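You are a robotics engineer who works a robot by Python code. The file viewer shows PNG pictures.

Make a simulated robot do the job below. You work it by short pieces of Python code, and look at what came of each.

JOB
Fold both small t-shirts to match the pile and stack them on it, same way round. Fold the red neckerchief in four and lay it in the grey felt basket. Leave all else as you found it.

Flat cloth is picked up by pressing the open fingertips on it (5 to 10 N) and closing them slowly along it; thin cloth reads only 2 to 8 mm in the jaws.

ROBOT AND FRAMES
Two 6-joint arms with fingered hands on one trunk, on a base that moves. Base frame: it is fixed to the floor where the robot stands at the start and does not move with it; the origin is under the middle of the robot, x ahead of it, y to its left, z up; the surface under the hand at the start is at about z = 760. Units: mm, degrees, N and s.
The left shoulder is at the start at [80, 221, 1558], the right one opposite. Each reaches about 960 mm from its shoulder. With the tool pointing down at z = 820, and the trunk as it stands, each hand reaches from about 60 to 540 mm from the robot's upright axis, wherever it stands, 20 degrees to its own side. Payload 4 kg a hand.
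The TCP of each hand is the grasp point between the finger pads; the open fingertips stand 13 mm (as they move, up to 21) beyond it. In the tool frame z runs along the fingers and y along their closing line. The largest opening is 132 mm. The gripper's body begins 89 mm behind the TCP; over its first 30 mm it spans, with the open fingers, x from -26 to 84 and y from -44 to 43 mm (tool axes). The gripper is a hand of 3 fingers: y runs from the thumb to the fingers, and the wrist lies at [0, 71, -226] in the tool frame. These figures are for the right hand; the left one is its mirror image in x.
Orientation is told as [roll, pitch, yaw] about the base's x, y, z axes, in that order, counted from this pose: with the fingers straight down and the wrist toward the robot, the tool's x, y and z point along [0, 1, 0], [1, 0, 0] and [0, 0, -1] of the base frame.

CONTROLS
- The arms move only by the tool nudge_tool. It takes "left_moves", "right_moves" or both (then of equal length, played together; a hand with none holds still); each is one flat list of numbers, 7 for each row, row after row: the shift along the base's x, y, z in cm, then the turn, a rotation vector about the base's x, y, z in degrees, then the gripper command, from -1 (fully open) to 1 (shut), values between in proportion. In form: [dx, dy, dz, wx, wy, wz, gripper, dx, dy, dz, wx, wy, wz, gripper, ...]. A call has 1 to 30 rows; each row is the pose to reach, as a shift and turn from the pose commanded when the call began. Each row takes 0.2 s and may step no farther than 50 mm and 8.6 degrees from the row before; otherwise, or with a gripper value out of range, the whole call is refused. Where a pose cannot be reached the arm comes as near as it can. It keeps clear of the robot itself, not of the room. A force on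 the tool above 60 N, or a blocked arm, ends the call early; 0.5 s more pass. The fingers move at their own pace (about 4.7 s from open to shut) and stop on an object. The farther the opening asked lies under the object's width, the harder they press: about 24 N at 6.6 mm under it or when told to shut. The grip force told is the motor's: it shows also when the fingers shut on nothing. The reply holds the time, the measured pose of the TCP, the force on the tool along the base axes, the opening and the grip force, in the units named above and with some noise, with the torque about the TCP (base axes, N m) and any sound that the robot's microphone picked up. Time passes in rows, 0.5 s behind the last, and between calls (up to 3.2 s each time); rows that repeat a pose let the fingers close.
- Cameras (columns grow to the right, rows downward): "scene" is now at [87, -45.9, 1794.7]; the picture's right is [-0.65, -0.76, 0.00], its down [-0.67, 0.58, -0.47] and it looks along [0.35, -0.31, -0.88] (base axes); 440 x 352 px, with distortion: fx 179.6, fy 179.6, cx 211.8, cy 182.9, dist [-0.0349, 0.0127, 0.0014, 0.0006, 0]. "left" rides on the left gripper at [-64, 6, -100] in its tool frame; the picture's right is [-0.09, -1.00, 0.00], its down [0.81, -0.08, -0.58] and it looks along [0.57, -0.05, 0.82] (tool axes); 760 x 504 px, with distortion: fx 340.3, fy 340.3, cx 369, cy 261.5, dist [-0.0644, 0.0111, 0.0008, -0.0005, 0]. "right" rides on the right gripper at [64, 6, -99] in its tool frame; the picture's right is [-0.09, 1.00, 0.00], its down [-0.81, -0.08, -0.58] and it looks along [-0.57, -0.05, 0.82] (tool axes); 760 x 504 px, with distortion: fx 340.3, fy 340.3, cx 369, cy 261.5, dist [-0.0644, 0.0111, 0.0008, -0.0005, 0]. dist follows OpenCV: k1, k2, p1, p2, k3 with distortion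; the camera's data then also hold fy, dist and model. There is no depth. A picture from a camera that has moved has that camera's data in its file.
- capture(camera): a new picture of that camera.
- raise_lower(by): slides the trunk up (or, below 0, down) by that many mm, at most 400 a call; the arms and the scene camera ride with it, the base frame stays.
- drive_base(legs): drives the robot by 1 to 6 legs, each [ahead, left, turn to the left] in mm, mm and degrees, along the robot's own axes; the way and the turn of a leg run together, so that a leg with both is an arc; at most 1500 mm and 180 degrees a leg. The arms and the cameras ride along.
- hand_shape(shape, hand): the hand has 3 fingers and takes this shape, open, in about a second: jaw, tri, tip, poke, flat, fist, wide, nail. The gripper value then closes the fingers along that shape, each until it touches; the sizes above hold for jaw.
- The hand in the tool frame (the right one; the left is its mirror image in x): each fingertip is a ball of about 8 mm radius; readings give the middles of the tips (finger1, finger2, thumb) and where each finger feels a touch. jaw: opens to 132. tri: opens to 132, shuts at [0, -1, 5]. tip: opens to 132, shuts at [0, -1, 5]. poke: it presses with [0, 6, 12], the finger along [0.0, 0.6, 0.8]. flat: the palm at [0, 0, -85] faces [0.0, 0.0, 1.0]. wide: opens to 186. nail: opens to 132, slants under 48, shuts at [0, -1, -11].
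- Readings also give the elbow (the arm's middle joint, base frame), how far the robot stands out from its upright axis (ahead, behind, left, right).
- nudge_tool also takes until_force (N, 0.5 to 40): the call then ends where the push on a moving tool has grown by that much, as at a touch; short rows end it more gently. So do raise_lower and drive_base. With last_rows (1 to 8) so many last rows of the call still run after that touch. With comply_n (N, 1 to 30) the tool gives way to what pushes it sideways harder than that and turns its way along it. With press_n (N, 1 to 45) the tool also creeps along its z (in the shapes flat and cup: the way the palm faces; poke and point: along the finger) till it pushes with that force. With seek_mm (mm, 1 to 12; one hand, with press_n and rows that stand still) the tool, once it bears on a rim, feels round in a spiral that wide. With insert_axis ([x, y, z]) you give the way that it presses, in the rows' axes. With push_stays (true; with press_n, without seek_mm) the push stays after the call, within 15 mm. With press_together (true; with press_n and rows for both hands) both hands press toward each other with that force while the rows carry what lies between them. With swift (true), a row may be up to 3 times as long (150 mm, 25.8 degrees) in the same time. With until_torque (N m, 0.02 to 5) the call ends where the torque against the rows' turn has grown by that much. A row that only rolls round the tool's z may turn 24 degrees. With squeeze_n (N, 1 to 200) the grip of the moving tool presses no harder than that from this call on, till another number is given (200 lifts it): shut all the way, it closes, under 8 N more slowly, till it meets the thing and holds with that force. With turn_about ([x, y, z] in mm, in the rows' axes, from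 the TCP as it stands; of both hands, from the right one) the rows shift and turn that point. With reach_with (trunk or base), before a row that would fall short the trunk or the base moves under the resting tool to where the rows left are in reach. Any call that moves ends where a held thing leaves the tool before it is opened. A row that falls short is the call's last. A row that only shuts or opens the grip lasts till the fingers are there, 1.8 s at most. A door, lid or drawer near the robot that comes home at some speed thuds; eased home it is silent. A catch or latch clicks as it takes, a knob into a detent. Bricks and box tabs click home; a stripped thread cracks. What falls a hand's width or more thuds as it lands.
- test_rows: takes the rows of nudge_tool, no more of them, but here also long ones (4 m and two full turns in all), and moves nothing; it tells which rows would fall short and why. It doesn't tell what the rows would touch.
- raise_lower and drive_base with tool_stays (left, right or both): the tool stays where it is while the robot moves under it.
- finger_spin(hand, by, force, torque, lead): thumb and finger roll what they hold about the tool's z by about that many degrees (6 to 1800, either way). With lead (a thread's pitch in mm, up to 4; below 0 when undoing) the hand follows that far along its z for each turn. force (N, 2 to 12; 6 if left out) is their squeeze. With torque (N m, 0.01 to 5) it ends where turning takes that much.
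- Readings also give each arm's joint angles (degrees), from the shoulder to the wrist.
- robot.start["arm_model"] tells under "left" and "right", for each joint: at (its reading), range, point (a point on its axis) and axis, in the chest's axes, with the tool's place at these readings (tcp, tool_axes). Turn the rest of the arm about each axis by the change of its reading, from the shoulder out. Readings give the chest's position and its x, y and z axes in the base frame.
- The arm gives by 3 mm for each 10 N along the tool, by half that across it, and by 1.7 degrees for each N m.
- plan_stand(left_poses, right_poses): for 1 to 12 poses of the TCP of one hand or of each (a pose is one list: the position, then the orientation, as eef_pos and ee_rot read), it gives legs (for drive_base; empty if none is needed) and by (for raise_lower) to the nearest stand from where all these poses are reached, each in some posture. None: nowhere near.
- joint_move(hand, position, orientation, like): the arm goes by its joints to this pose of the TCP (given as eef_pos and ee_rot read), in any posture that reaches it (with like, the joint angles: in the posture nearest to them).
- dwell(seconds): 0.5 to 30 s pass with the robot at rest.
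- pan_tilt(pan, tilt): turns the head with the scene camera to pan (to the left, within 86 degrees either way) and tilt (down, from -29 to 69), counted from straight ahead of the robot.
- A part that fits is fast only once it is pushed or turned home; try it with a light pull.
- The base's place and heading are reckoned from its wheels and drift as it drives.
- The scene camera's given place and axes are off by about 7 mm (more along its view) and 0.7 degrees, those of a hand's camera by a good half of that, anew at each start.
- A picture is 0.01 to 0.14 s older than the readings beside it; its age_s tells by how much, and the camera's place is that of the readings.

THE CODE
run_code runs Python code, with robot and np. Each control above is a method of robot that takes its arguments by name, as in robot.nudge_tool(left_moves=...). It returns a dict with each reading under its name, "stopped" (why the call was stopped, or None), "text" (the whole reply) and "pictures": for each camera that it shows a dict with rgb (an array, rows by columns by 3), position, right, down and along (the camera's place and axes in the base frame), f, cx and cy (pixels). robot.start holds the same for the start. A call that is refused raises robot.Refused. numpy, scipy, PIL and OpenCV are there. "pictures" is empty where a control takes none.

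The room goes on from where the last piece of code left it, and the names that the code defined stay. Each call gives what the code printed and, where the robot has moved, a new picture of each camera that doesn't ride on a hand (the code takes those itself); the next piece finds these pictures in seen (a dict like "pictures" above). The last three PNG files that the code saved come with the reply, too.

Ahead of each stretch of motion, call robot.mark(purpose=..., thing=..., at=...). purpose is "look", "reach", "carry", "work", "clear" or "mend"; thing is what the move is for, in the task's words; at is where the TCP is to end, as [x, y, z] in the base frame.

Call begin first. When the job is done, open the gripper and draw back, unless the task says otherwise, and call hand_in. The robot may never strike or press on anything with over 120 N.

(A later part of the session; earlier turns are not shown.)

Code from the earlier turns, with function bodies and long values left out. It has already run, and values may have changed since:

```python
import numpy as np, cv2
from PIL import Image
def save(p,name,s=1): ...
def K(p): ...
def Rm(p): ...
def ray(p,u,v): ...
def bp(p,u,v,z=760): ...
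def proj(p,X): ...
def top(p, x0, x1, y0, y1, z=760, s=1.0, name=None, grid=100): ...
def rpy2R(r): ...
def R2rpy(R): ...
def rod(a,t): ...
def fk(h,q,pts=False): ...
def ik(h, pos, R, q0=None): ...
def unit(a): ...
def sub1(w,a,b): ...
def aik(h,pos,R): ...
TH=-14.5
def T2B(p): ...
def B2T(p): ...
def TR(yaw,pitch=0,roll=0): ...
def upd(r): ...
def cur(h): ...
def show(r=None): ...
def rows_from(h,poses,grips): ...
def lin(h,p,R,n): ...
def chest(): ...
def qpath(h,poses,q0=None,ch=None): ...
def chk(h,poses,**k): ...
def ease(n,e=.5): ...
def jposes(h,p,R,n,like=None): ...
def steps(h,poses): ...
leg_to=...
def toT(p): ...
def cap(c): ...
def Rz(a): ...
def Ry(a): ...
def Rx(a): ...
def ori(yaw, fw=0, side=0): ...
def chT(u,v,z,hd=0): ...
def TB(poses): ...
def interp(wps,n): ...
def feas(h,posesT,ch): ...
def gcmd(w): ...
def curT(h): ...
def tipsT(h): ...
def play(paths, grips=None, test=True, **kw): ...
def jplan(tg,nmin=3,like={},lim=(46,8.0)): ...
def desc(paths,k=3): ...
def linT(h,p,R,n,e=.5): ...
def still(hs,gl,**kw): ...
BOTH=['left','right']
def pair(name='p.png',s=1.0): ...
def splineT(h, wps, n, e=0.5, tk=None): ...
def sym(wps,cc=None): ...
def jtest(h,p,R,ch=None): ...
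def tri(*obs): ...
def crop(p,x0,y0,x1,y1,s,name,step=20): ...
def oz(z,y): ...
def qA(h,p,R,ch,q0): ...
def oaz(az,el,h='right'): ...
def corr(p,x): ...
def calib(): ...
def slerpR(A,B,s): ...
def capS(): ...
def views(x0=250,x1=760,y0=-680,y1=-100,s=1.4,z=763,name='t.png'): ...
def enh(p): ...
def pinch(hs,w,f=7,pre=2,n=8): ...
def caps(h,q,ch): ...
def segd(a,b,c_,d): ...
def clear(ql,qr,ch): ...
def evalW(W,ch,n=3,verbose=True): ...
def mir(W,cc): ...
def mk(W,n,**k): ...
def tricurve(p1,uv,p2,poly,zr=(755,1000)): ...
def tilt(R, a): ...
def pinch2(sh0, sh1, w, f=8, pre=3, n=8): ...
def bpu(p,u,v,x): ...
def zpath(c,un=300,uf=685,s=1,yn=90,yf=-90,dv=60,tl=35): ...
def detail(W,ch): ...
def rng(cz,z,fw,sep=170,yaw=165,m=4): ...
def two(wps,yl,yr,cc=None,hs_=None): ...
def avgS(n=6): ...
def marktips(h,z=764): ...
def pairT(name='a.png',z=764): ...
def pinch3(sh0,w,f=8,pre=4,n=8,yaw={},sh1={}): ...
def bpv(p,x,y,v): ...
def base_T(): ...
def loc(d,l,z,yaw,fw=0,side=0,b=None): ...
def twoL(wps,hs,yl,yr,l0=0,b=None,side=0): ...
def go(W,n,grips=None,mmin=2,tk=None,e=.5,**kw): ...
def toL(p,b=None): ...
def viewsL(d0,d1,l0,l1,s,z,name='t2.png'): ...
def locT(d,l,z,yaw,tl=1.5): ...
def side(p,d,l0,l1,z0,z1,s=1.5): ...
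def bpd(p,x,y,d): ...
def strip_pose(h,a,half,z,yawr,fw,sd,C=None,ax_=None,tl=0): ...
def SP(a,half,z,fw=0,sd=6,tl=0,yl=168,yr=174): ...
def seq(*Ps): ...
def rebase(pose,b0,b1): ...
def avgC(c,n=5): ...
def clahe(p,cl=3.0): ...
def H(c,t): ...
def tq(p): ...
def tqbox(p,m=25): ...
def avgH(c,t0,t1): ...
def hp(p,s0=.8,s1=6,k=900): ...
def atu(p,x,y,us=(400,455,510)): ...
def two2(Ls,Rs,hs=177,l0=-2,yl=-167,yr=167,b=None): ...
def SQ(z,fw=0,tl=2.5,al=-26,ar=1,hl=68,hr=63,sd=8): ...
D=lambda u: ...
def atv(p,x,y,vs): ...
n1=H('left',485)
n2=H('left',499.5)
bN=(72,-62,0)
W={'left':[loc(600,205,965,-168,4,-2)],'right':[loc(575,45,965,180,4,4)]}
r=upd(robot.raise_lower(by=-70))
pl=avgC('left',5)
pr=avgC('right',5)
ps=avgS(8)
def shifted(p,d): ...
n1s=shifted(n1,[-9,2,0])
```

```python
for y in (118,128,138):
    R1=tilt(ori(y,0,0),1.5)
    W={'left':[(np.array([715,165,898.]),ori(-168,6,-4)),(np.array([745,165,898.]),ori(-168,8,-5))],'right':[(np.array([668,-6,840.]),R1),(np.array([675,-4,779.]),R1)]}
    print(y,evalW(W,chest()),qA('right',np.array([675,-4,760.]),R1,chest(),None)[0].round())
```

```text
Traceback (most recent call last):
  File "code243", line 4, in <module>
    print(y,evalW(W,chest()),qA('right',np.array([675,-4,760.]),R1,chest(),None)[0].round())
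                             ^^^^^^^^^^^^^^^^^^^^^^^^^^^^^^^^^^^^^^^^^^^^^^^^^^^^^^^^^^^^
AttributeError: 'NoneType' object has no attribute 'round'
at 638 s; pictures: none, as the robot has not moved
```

```python
c0=B2T(chest()[0]); print(c0)
for cz in (1444,1410):
  ch=chT(75,-51,cz,0.5)
  for y in (120,135,150,165):
    R1=tilt(ori(y,0,0),1.5)
    W={'left':[(np.array([745,165,cz-546.]),ori(-168,8,-5))]*2,'right':[(np.array([668,-6,840.]),R1),(np.array([675,-4,762.]),R1)]}
    q=qA('right',np.array([675,-4,762.]),R1,ch,None)[0]
    print(cz,y,evalW(W,ch),None if q is None else q.round())
```

```text
[  77.37315075  -51.15677417 1444.3       ]
1444 120 ({'left': 9, 'right': -99}, -3) None
1444 135 ({'left': 9, 'right': -99}, 8) None
1444 150 ({'left': 9, 'right': 25}, 21) [-32.  37.   0.  27. -43. -54. -94.]
1444 165 ({'left': 9, 'right': 35}, 34) [ -31.   32.    0.   37.  -38.  -47. -112.]
1410 120 ({'left': 9, 'right': 17}, -20) [-33.  45.   0.  19. -41. -72. -71.]
1410 135 ({'left': 9, 'right': 32}, -7) [-33.  36.   0.  35. -41. -69. -87.]
1410 150 ({'left': 9, 'right': 39}, 8) [ -32.   32.    0.   44.  -39.  -62. -102.]
1410 165 ({'left': 9, 'right': 44}, 23) [ -31.   28.    0.   50.  -34.  -55. -119.]
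at 638 s; pictures: none, as the robot has not moved
```

```python
robot.mark(purpose='reach',thing='red neckerchief corner',at=T2B([677,-6,772]).tolist())
r=upd(robot.raise_lower(by=-35))
R1=tilt(ori(152,0,0),1.5)
W={'left':[(np.array([712,178,872.]),ori(-168,6,-5)),(np.array([750,182,880.]),ori(-168,8,-6))],'right':[(np.array([668,-7,825.]),tilt(ori(160,1,1),1)),(np.array([678,-6,779.]),R1)]}
print(evalW(W,chest()))
go(W,6,grips={'right':gcmd(28),'left':gcmd(30)})
print(tipsT('right').round(1)); pairT('a.png',z=760)
```

```text
({'left': 6, 'right': 47}, 36)
left min margin 6 max step 3 end q [   2.   19.    0.   82.   -3.  -54. -166.]
right min margin 33 max step 9 end q [ -32.   30.    0.   49.  -37.  -64. -107.]
  rows 6 steps [23.2  6.1]
t 641.6 stopped None chestT [  78.  -51. 1410.] base [59.9, -68.5, -14.0]
  left T [750.  181.4 880.2] rpy [   7.5    6.5 -167.2] F [-0.3 -0.7 -0.7] w 30.0 gf 0.1 q [   2   18    0   84   -3  -54 -166]
  right T [677.7  -6.4 778.8] rpy [  0.   -1.3 152.2] F [-0.3 -0.2  0.5] w 27.1 gf 0.0 q [ -32   30    0   51  -37  -64 -108]
[[652.9  -6.6 774.5]
 [663.7  15.  772.4]
 [698.  -16.9 774.2]]
at 642 s; pictures: scene, a.png
```

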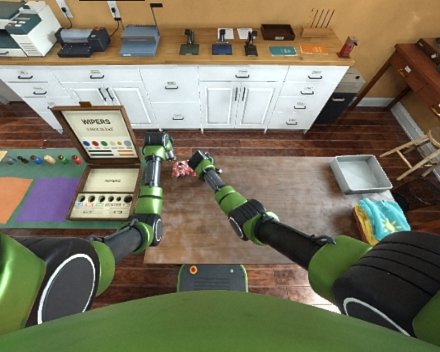

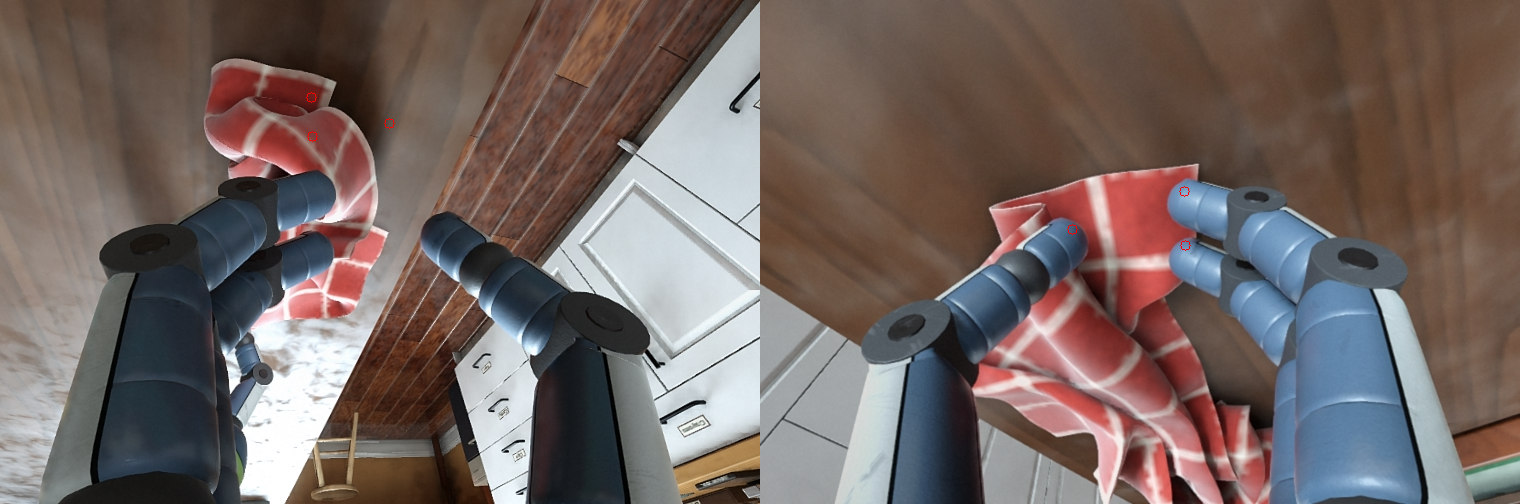

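```python
pinch3({'right':[-1,0,-6]},27,f=7,pre=4,n=6)
print(tipsT('right').round(1)); pair('a.png')
```

```text
t 644.7 stopped None chestT [  77.  -51. 1410.] base [59.9, -68.5, -14.0]
  left T [749.9 181.4 880.5] rpy [   7.5    6.5 -167.2] F [-0.4 -0.4 -0.2] w 30.0 gf 0.0 q [   2   18    0   83   -3  -54 -166]
  right T [677.8  -5.4 771.9] rpy [-1.000e-01 -1.300e+00  1.522e+02] F [-0.5  0.5  4.8] w 9.2 gf 23.8 q [ -32   30    0   49  -38  -63 -106]
right [[12.1, 7.8, 2.3], [-12.3, 4.8, 1.4], [0.0, -6.1, 0.0]]
[[665.2 -12.4 769.8]
 [679.3   7.8 770.6]
 [683.2  -8.2 771.8]]
at 645 s; pictures: scene, a.png
```

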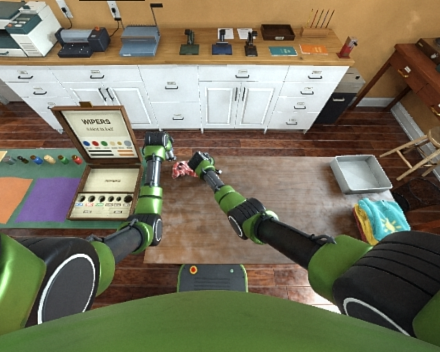

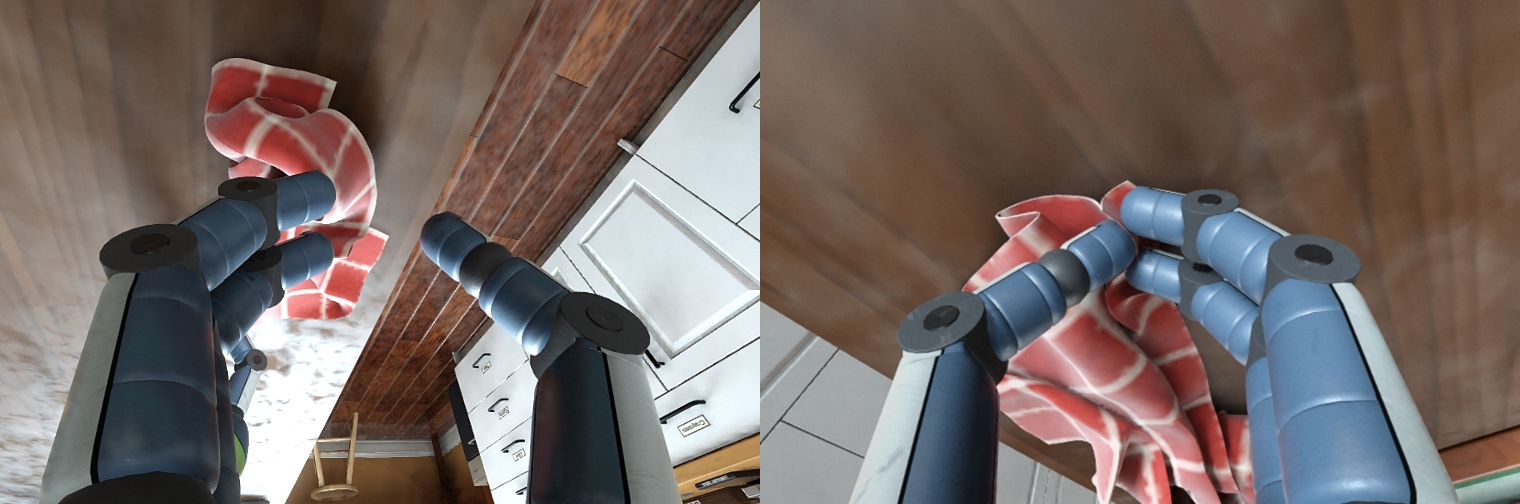

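```python
robot.mark(purpose='reach',thing='red neckerchief second corner',at=T2B([778,72,850]).tolist())
W={'left':[(np.array([764,150,875.]),ori(-169,8,-5)),(np.array([775,80,852.]),ori(-173,6,-3))],'right':[(np.array([668,-28,790.]),ori(162,0,2)),(np.array([648,-68,800.]),ori(176,0,5))]}
print(evalW(W,chest()))
go(W,6)
pl=avgC('left',3); pr=avgC('right',3)
Image.fromarray(np.hstack([marktips('left',760),pr['rgb']])).save('a.png')
Image.fromarray(np.hstack([top(p,660,860,-50,200,z=760,s=3.2,grid=20) for p in (pl,pr)])).save('b.png')
```

```text
({'left': 9, 'right': 27}, 63)
left min margin 7 max step 3 end q [ -10.   25.    0.   68.  -12.  -49. -158.]
right min margin 27 max step 8 end q [ -24.   13.    0.   79.  -17.  -55. -145.]
  rows 6 steps [22.   4.9]
t 648.0 stopped None chestT [  78.  -52. 1410.] base [59.9, -68.5, -14.0]
  left T [775.1  79.8 851. ] rpy [   3.7    5.7 -172.5] F [-0.3 -0.5  0. ] w 30.0 gf 0.0 q [ -10   24    0   70  -12  -49 -158]
  right T [646.8 -69.1 797. ] rpy [ -5.   -0.4 175.8] F [ 0.5  0.2 -0.4] w 9.2 gf 23.9 q [ -24   12    0   80  -17  -55 -144]
at 649 s; pictures: scene, a.png, b.png
```

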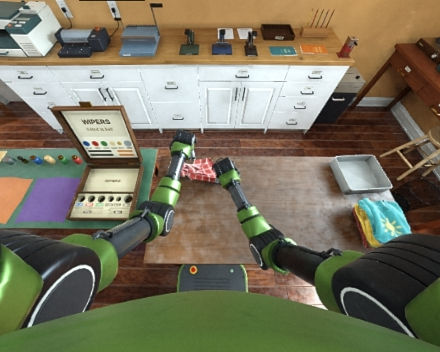

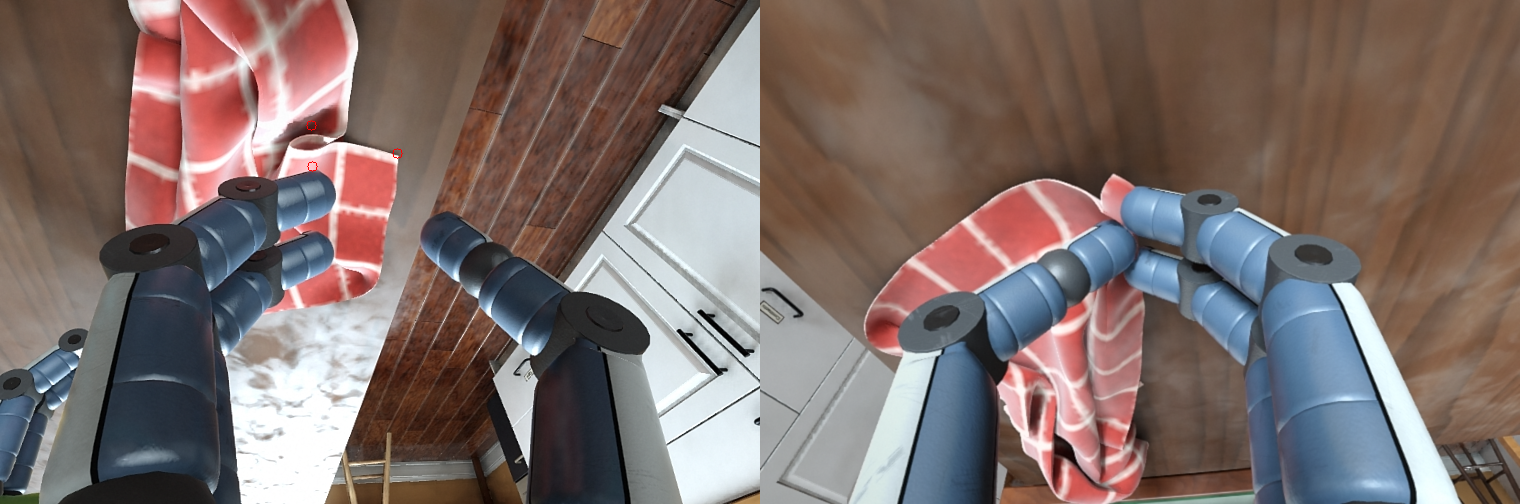

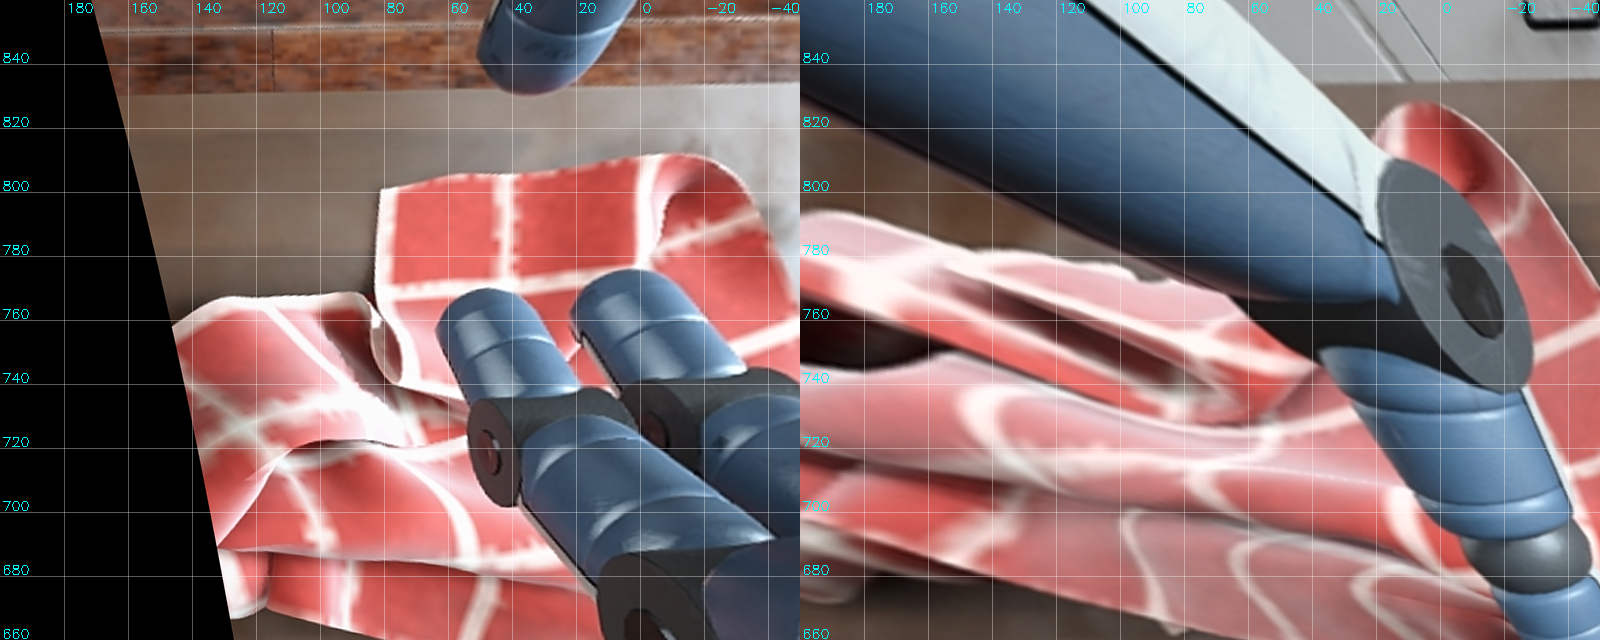

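```python
R4=tilt(ori(-177,0,0),1.5)
W={'left':[(np.array([780,66,812.]),R4),(np.array([781,61,778.]),R4)]}
print(evalW({'left':W['left'],'right':[curT('right')]*2},chest()),qA('left',np.array([781,61,764.]),R4,chest(),None))
go(W,4,grips={'left':gcmd(25)})
print(tipsT('left').round(1)); pairT('a.png',z=760)
```

```text
({'left': 11, 'right': 27}, 53) (array([ -11.66798617,   39.49730149,    0.        ,   30.39474777,
        -16.34277163,  -33.36088062, -154.98367853]), np.float64(17.01632146703244))
left min margin 11 max step 9 end q [ -12.   37.    0.   37.  -15.  -38. -157.]
  rows 4 steps [24.5  4.3]
t 650.3 stopped None chestT [  78.  -52. 1410.] base [59.9, -68.5, -14.0]
  left T [781.7  61.5 778.4] rpy [-1.000e-01 -1.700e+00 -1.772e+02] F [-0.3  0.   0.5] w 23.8 gf 0.0 q [ -12   36    0   40  -14  -39 -158]
  right T [646.9 -69.  796.8] rpy [ -5.   -0.5 175.8] F [0.2 0.1 0.1] w 9.2 gf 24.5 q [ -24   12    0   80  -17  -55 -144]
[[761.4  72.4 774.1]
 [762.4  48.  773.8]
 [802.2  62.7 774.2]]
at 650 s; pictures: scene, a.png
```

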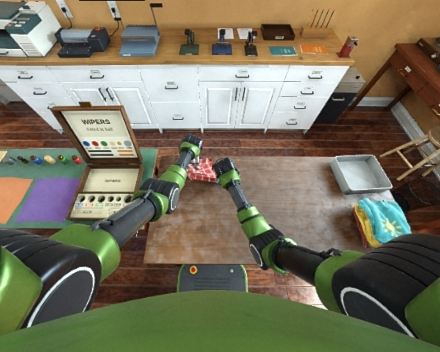

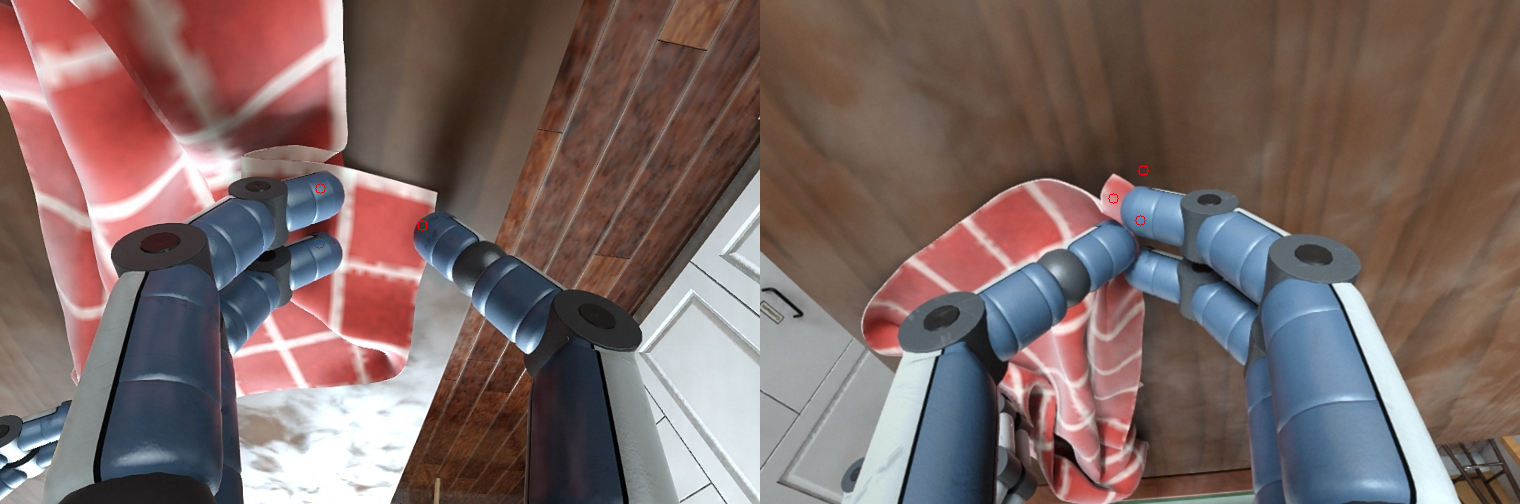

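```python
pinch3({'left':[-1,0,-6]},24,f=7,pre=4,n=6)
print(tipsT('left').round(1)); pair('a.png')
```

```text
t 654.0 stopped None chestT [  77.  -52. 1410.] base [59.9, -68.5, -14.0]
  left T [781.   61.  771.7] rpy [   0.    -1.5 -177.3] F [-0.7  0.3  7.2] w 6.6 gf 24.2 q [ -12   37    0   37  -15  -37 -157]
  right T [646.5 -69.  797.4] rpy [ -5.   -0.4 175.8] F [-0.5  0.1 -0.6] w 9.2 gf 24.1 q [ -24   12    0   80  -17  -55 -144]
left [[-11.9, 5.8, 1.6], [11.2, 6.1, 2.6], [0.8, -4.2, -0.1]]
[[774.6  72.6 770.3]
 [775.4  49.5 769.3]
 [785.2  60.4 771.7]]
at 654 s; pictures: scene, a.png
```

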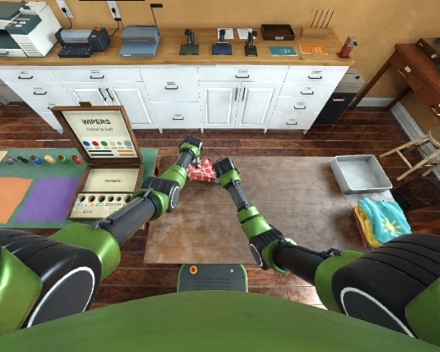

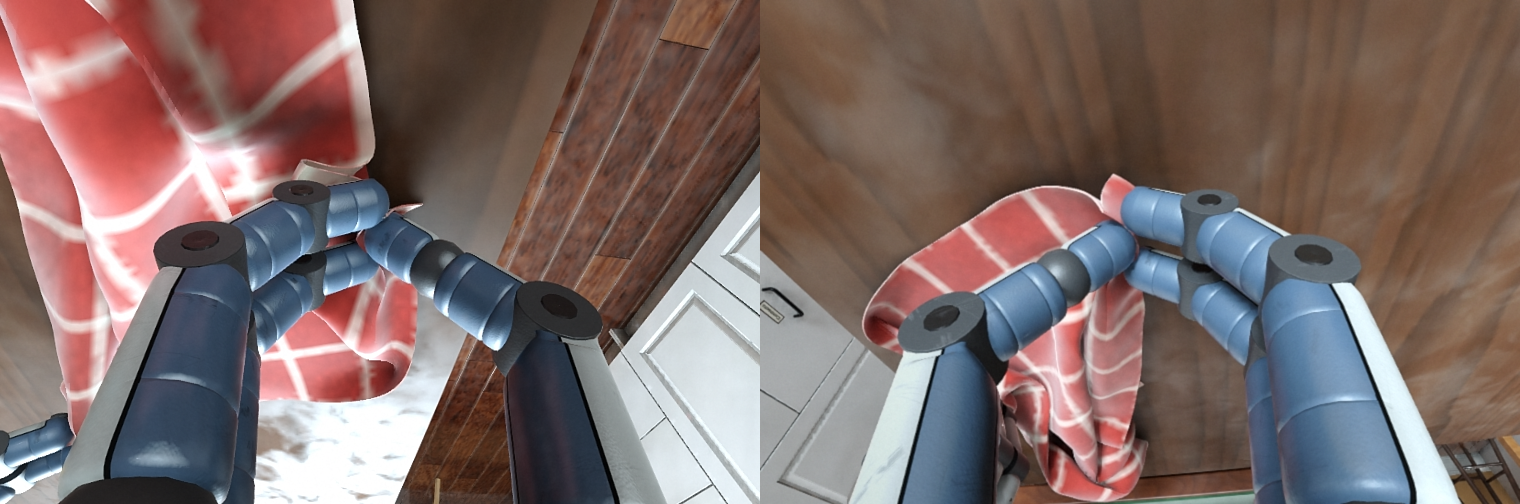

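```python
robot.mark(purpose='work',thing='red neckerchief',at=T2B([715,-170,1100]).tolist())
W={'left':[(np.array([775,62,815.]),ori(-175,3,0)),(np.array([745,72,950.]),ori(-172,14,0)),loc(640,130,1100,-170,28)],
   'right':[(np.array([650,-78,832.]),ori(176,3,4)),(np.array([685,-135,952.]),ori(174,14,3)),loc(640,-125,1100,172,28)]}
print(evalW(W,chest()))
go(W,16)
ps=avgS(6); pl=avgC('left',2); pr=avgC('right',2)
Image.fromarray(side(toL(clahe(ps,2)),642,-250,250,700,1180,s=2.0)).save('s.png')
Image.fromarray(np.hstack([pl['rgb'],pr['rgb']])).save('a.png')
```

```text
({'left': 14, 'right': 12}, 47)
left min margin 14 max step 8 end q [ -15.   15.    0.  118.  -21.  -69. -158.]
right min margin 12 max step 3 end q [ -15.   15.    0.  118.  -20.  -68. -160.]
  rows 16 steps [27.   2.3]
t 657.8 stopped None chestT [  77.  -52. 1410.] base [59.9, -68.5, -14.0]
  left T [ 712.5   84.  1097.4] rpy [   5.2   27.3 -168.3] F [-0.9 -2.6 -1.8] w 5.6 gf 23.8 q [ -15   14    0  120  -21  -69 -158]
  right T [ 716.8 -171.2 1099.4] rpy [ -4.2  27.4 171.7] F [-1.9 -1.2 -1.2] w 9.2 gf 24.2 q [ -15   15    0  119  -20  -69 -160]
at 659 s; pictures: scene, s.png, a.png
```

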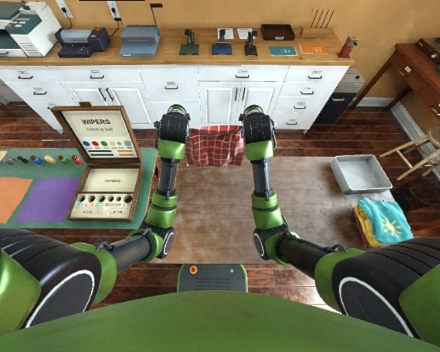

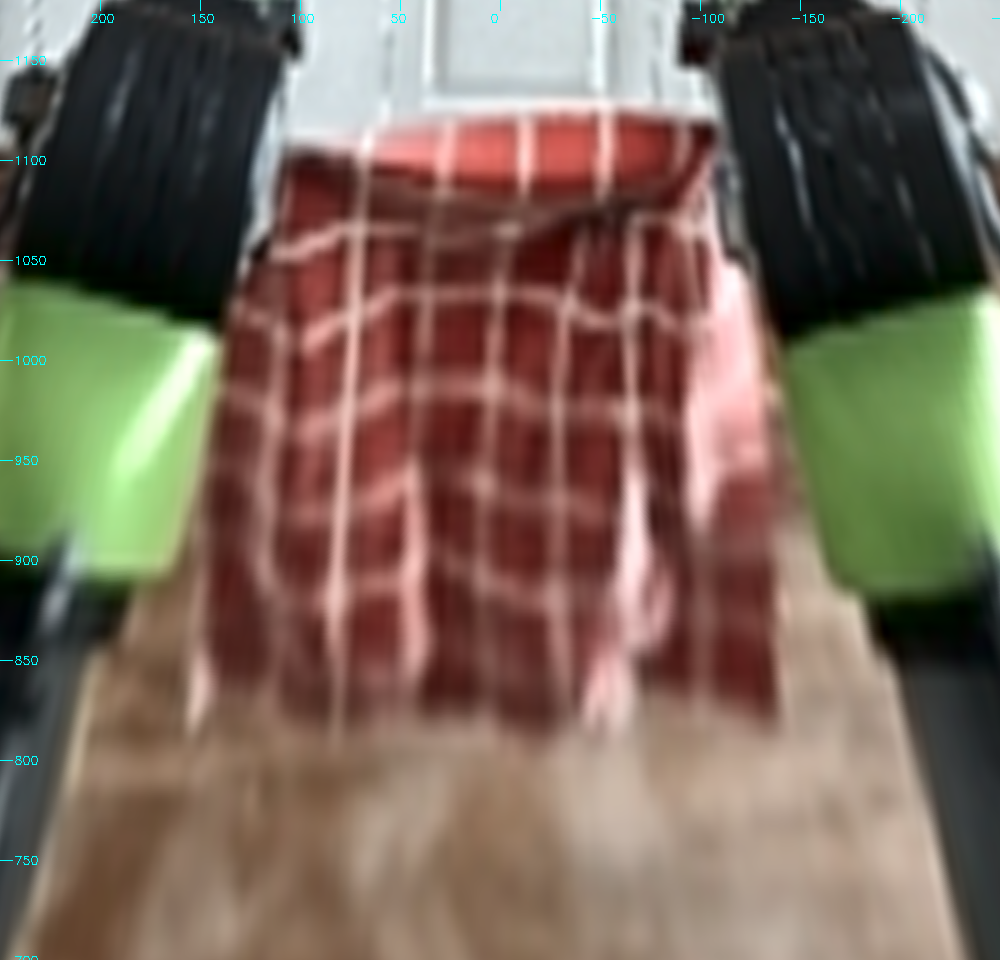

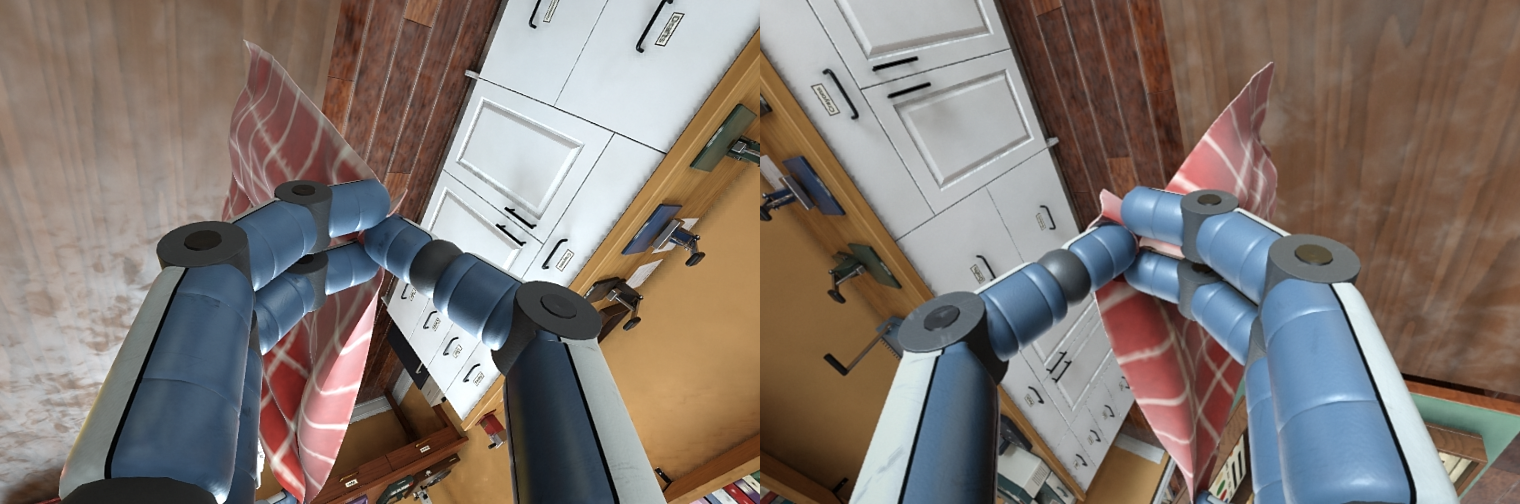

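```python
robot.mark(purpose='carry',thing='red neckerchief',at=T2B([480,-610,1090]).tolist())
W=twoL([(655,1090,28)],137,-170,172,l0=2)
go(W,3)
r=upd(robot.drive_base(legs=[leg_to([76,-66],TH-42)])); show(r); print(base_T())
ps=avgS(6); pl=avgC('left',2); pr=avgC('right',2)
Image.fromarray(side(toL(clahe(ps,2)),657,-250,250,700,1180,s=2.0)).save('s.png')
Image.fromarray(np.hstack([pl['rgb'],pr['rgb']])).save('a.png')
```

```text
left min margin 13 max step 2 end q [ -13.   16.    0.  116.  -20.  -66. -159.]
right min margin 11 max step 2 end q [ -13.   16.    0.  115.  -19.  -66. -161.]
  rows 3 steps [8.3 0.2]
t 660.3 stopped None chestT [  77.  -52. 1410.] base [59.9, -68.5, -14.0]
  left T [ 729.3   91.2 1090.3] rpy [   5.6   27.5 -168.4] F [-1.4 -9.3 -1.6] w 5.0 gf 24.8 q [ -13   15    0  116  -20  -66 -159]
  right T [ 730.6 -177.3 1090.3] rpy [ -4.6  27.8 171.3] F [-2.6  5.8 -0.7] w 8.9 gf 23.9 q [ -14   15    0  116  -19  -66 -160]
t 662.9 stopped None chestT [  77.  -69. 1410.] base [53.4, -81.8, -56.8]
  left T [ 654.3 -403.3 1089.9] rpy [  5.7  27.4 149.5] F [-6.2 -5.9 -1.3] w 4.0 gf 23.7 q [ -13   15    0  116  -20  -67 -159]
  right T [ 473.5 -603.2 1090.2] rpy [ -4.6  27.9 128.8] F [ 1.7  4.8 -0.8] w 8.9 gf 23.9 q [ -14   15    0  116  -19  -66 -160]
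(np.float64(72.18016832784426), np.float64(-65.82418476642204), -42.3)
at 665 s; pictures: scene, s.png, a.png
```

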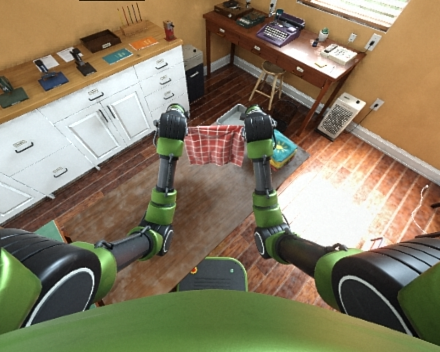

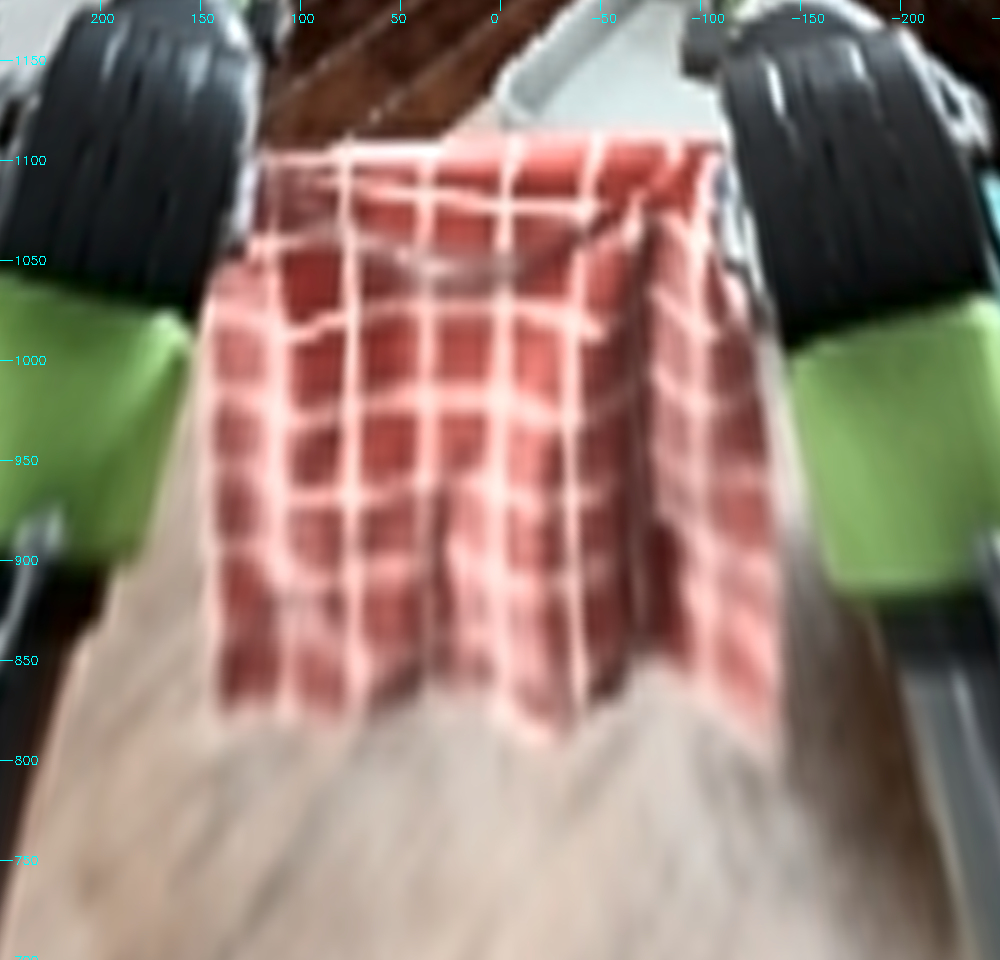

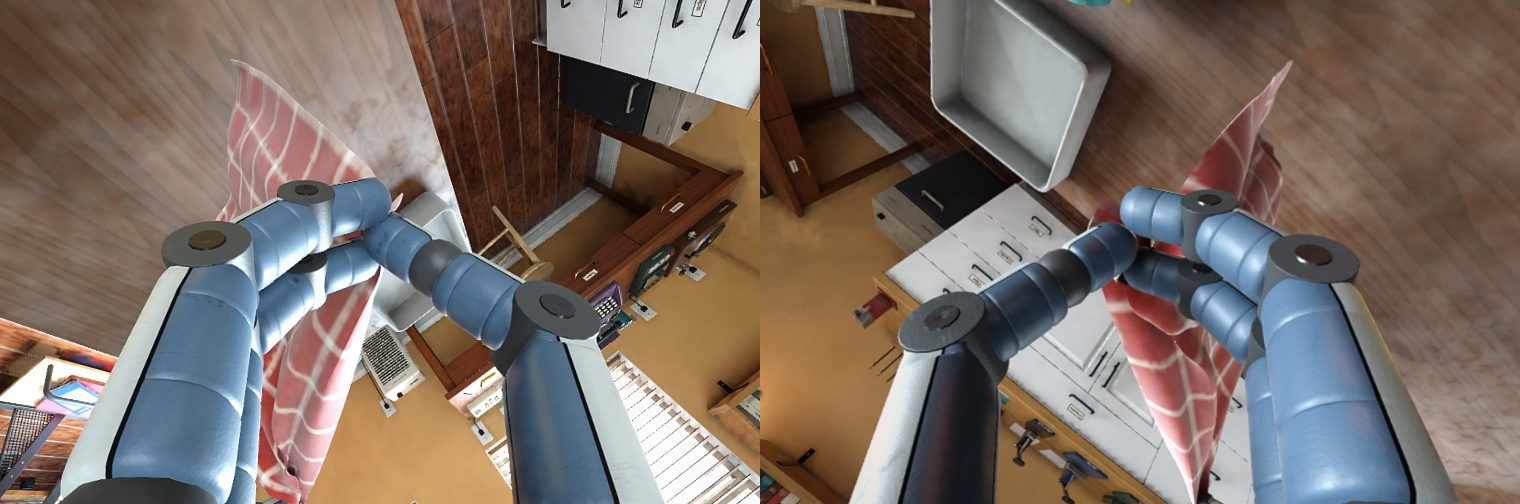

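```python
B2=base_T()
W=twoL([(648,1052,27),(565,990,22),(465,893,14)],128,-170,173,l0=0,b=B2)
print(evalW(W,chest()))
robot.mark(purpose='work',thing='red neckerchief (first fold)',at=T2B(W['right'][-1][0]).tolist())
go(W,15,e=.3)
ps=avgS(6); pl=avgC('left',2); pr=avgC('right',2)
top(toL(ps),380,780,-280,280,z=761,s=2,name='s.png',grid=50)
Image.fromarray(np.hstack([pl['rgb'],pr['rgb']])).save('a.png'); viewsL(420,720,-220,220,1.9,760)
```

```text
({'left': 17, 'right': 13}, 83)
left min margin 15 max step 3 end q [ -22.  -14.    0.  120.  -28.  -60. -143.]
right min margin 12 max step 3 end q [ -21.  -15.    0.  121.  -25.  -58. -147.]
  rows 15 steps [23.5  1.2]
t 668.6 stopped None chestT [  75.  -68. 1410.] base [53.4, -81.8, -56.8]
  left T [ 501.9 -284.4  892.8] rpy [  2.3  13.7 148. ] F [-0.5 -0.8 -0.7] w 4.0 gf 24.3 q [ -22  -14    0  121  -28  -60 -143]
  right T [ 330.2 -473.6  893. ] rpy [ -1.7  13.8 130.7] F [-1.6 -0.3 -0.3] w 8.9 gf 24.5 q [ -21  -15    0  121  -25  -58 -147]
at 671 s; pictures: scene, s.png, a.png, t2.png
```

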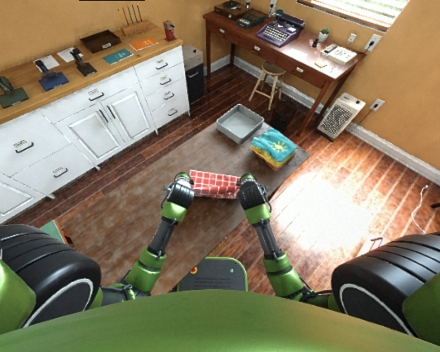

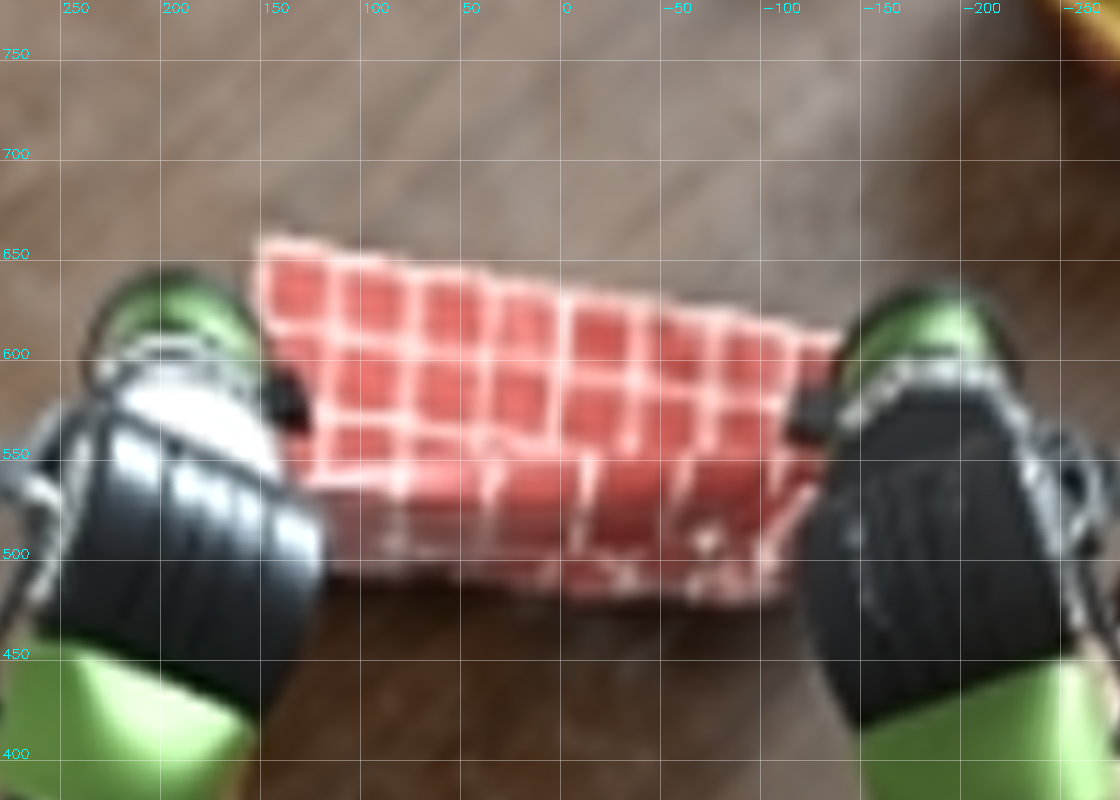

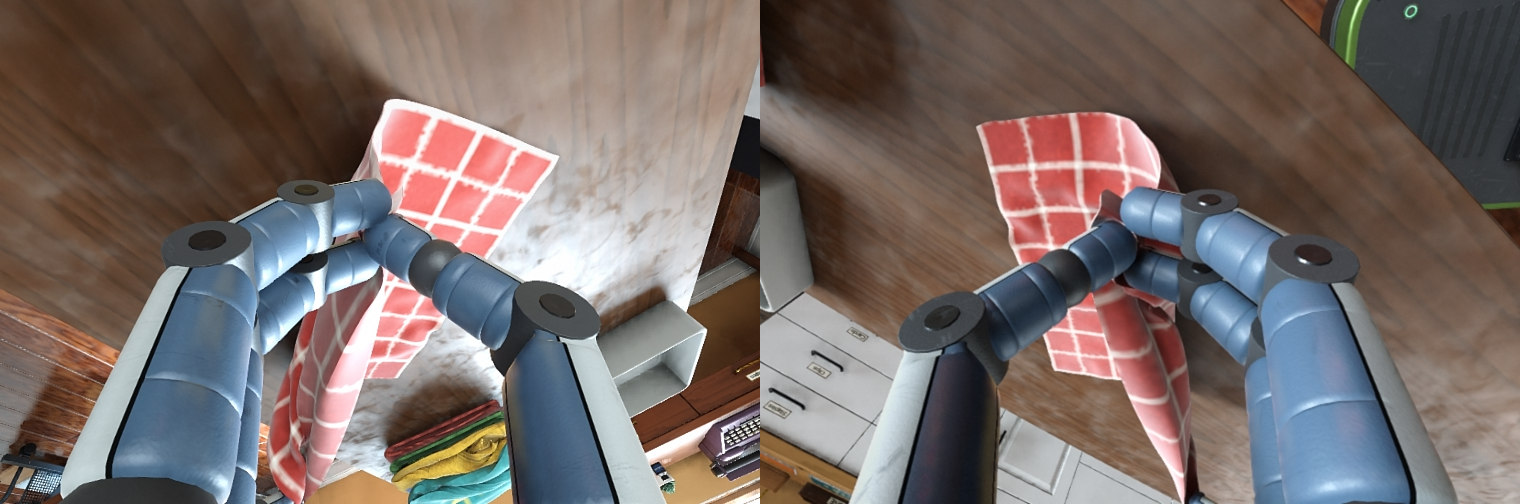

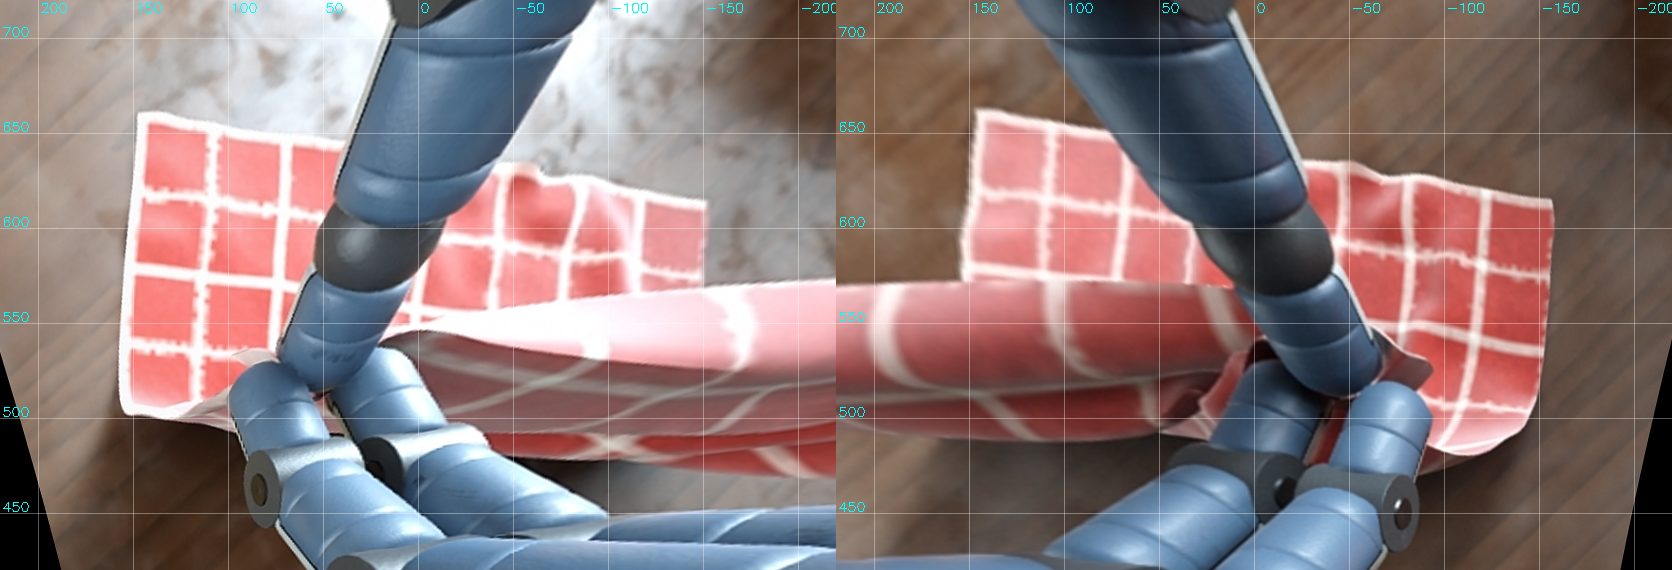

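```python
Lp=[(478,128,896,14),(505,128,897,14),(560,128,882,14),(606,128,843,14),(630,128,797,14)]
Rp=[(456,-126,879,14),(468,-124,871,14),(513,-121,859,14),(553,-119,828,14),(578,-118,795,14)]
W={'left':[loc(d,l,z,y,fw,0,B2) for (d,l,z,fw),y in zip(Lp,[-170,-171,-173,-175,-176])],'right':[loc(d,l,z,y,fw,0,B2) for (d,l,z,fw),y in zip(Rp,[173,173,173,172,172])]}
print(evalW(W,chest()))
robot.mark(purpose='work',thing='red neckerchief (first fold)',at=T2B(W['right'][-1][0]).tolist())
paths={h:TB(interp([curT(h)]+W[h],2)[1:]) for h in BOTH}
for h in BOTH:
    o=qpath(h,paths[h]); print(h,len(o),min(x[1] for x in o),max(x[2] for x in o),steps(h,paths[h]))
r=play(paths); show(r)
ps=avgS(6); pl=avgC('left',2); pr=avgC('right',2)
top(toL(ps),380,780,-280,280,z=763,s=2,name='s.png',grid=50)
Image.fromarray(np.hstack([pl['rgb'],pr['rgb']])).save('a.png'); viewsL(440,720,-220,220,1.9,761)
```

```text
({'left': 18, 'right': 25}, 88)
left 10 18.49713152494087 7.043706682439108 (np.float64(30.153772566629236), np.float64(1.0000000000000049))
right 10 25.138992023611536 5.653209194911142 (np.float64(25.32291452420125), np.float64(0.49999999999999634))
t 673.8 stopped None chestT [  76.  -69. 1410.] base [53.4, -81.8, -56.8]
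  left T [ 624.4 -394.3  797.3] rpy [  1.2  14.2 141.9] F [-1.1 -0.3 -0.6] w 4.0 gf 24.5 q [ -13    8    0   80  -22  -38 -152]
  right T [ 419.8 -541.6  795.1] rpy [ -2.3  13.8 129.1] F [-2.3 -0.4 -0.1] w 8.9 gf 24.2 q [ -17    1    0   89  -28  -42 -141]
at 676 s; pictures: scene, s.png, a.png, t2.png
```

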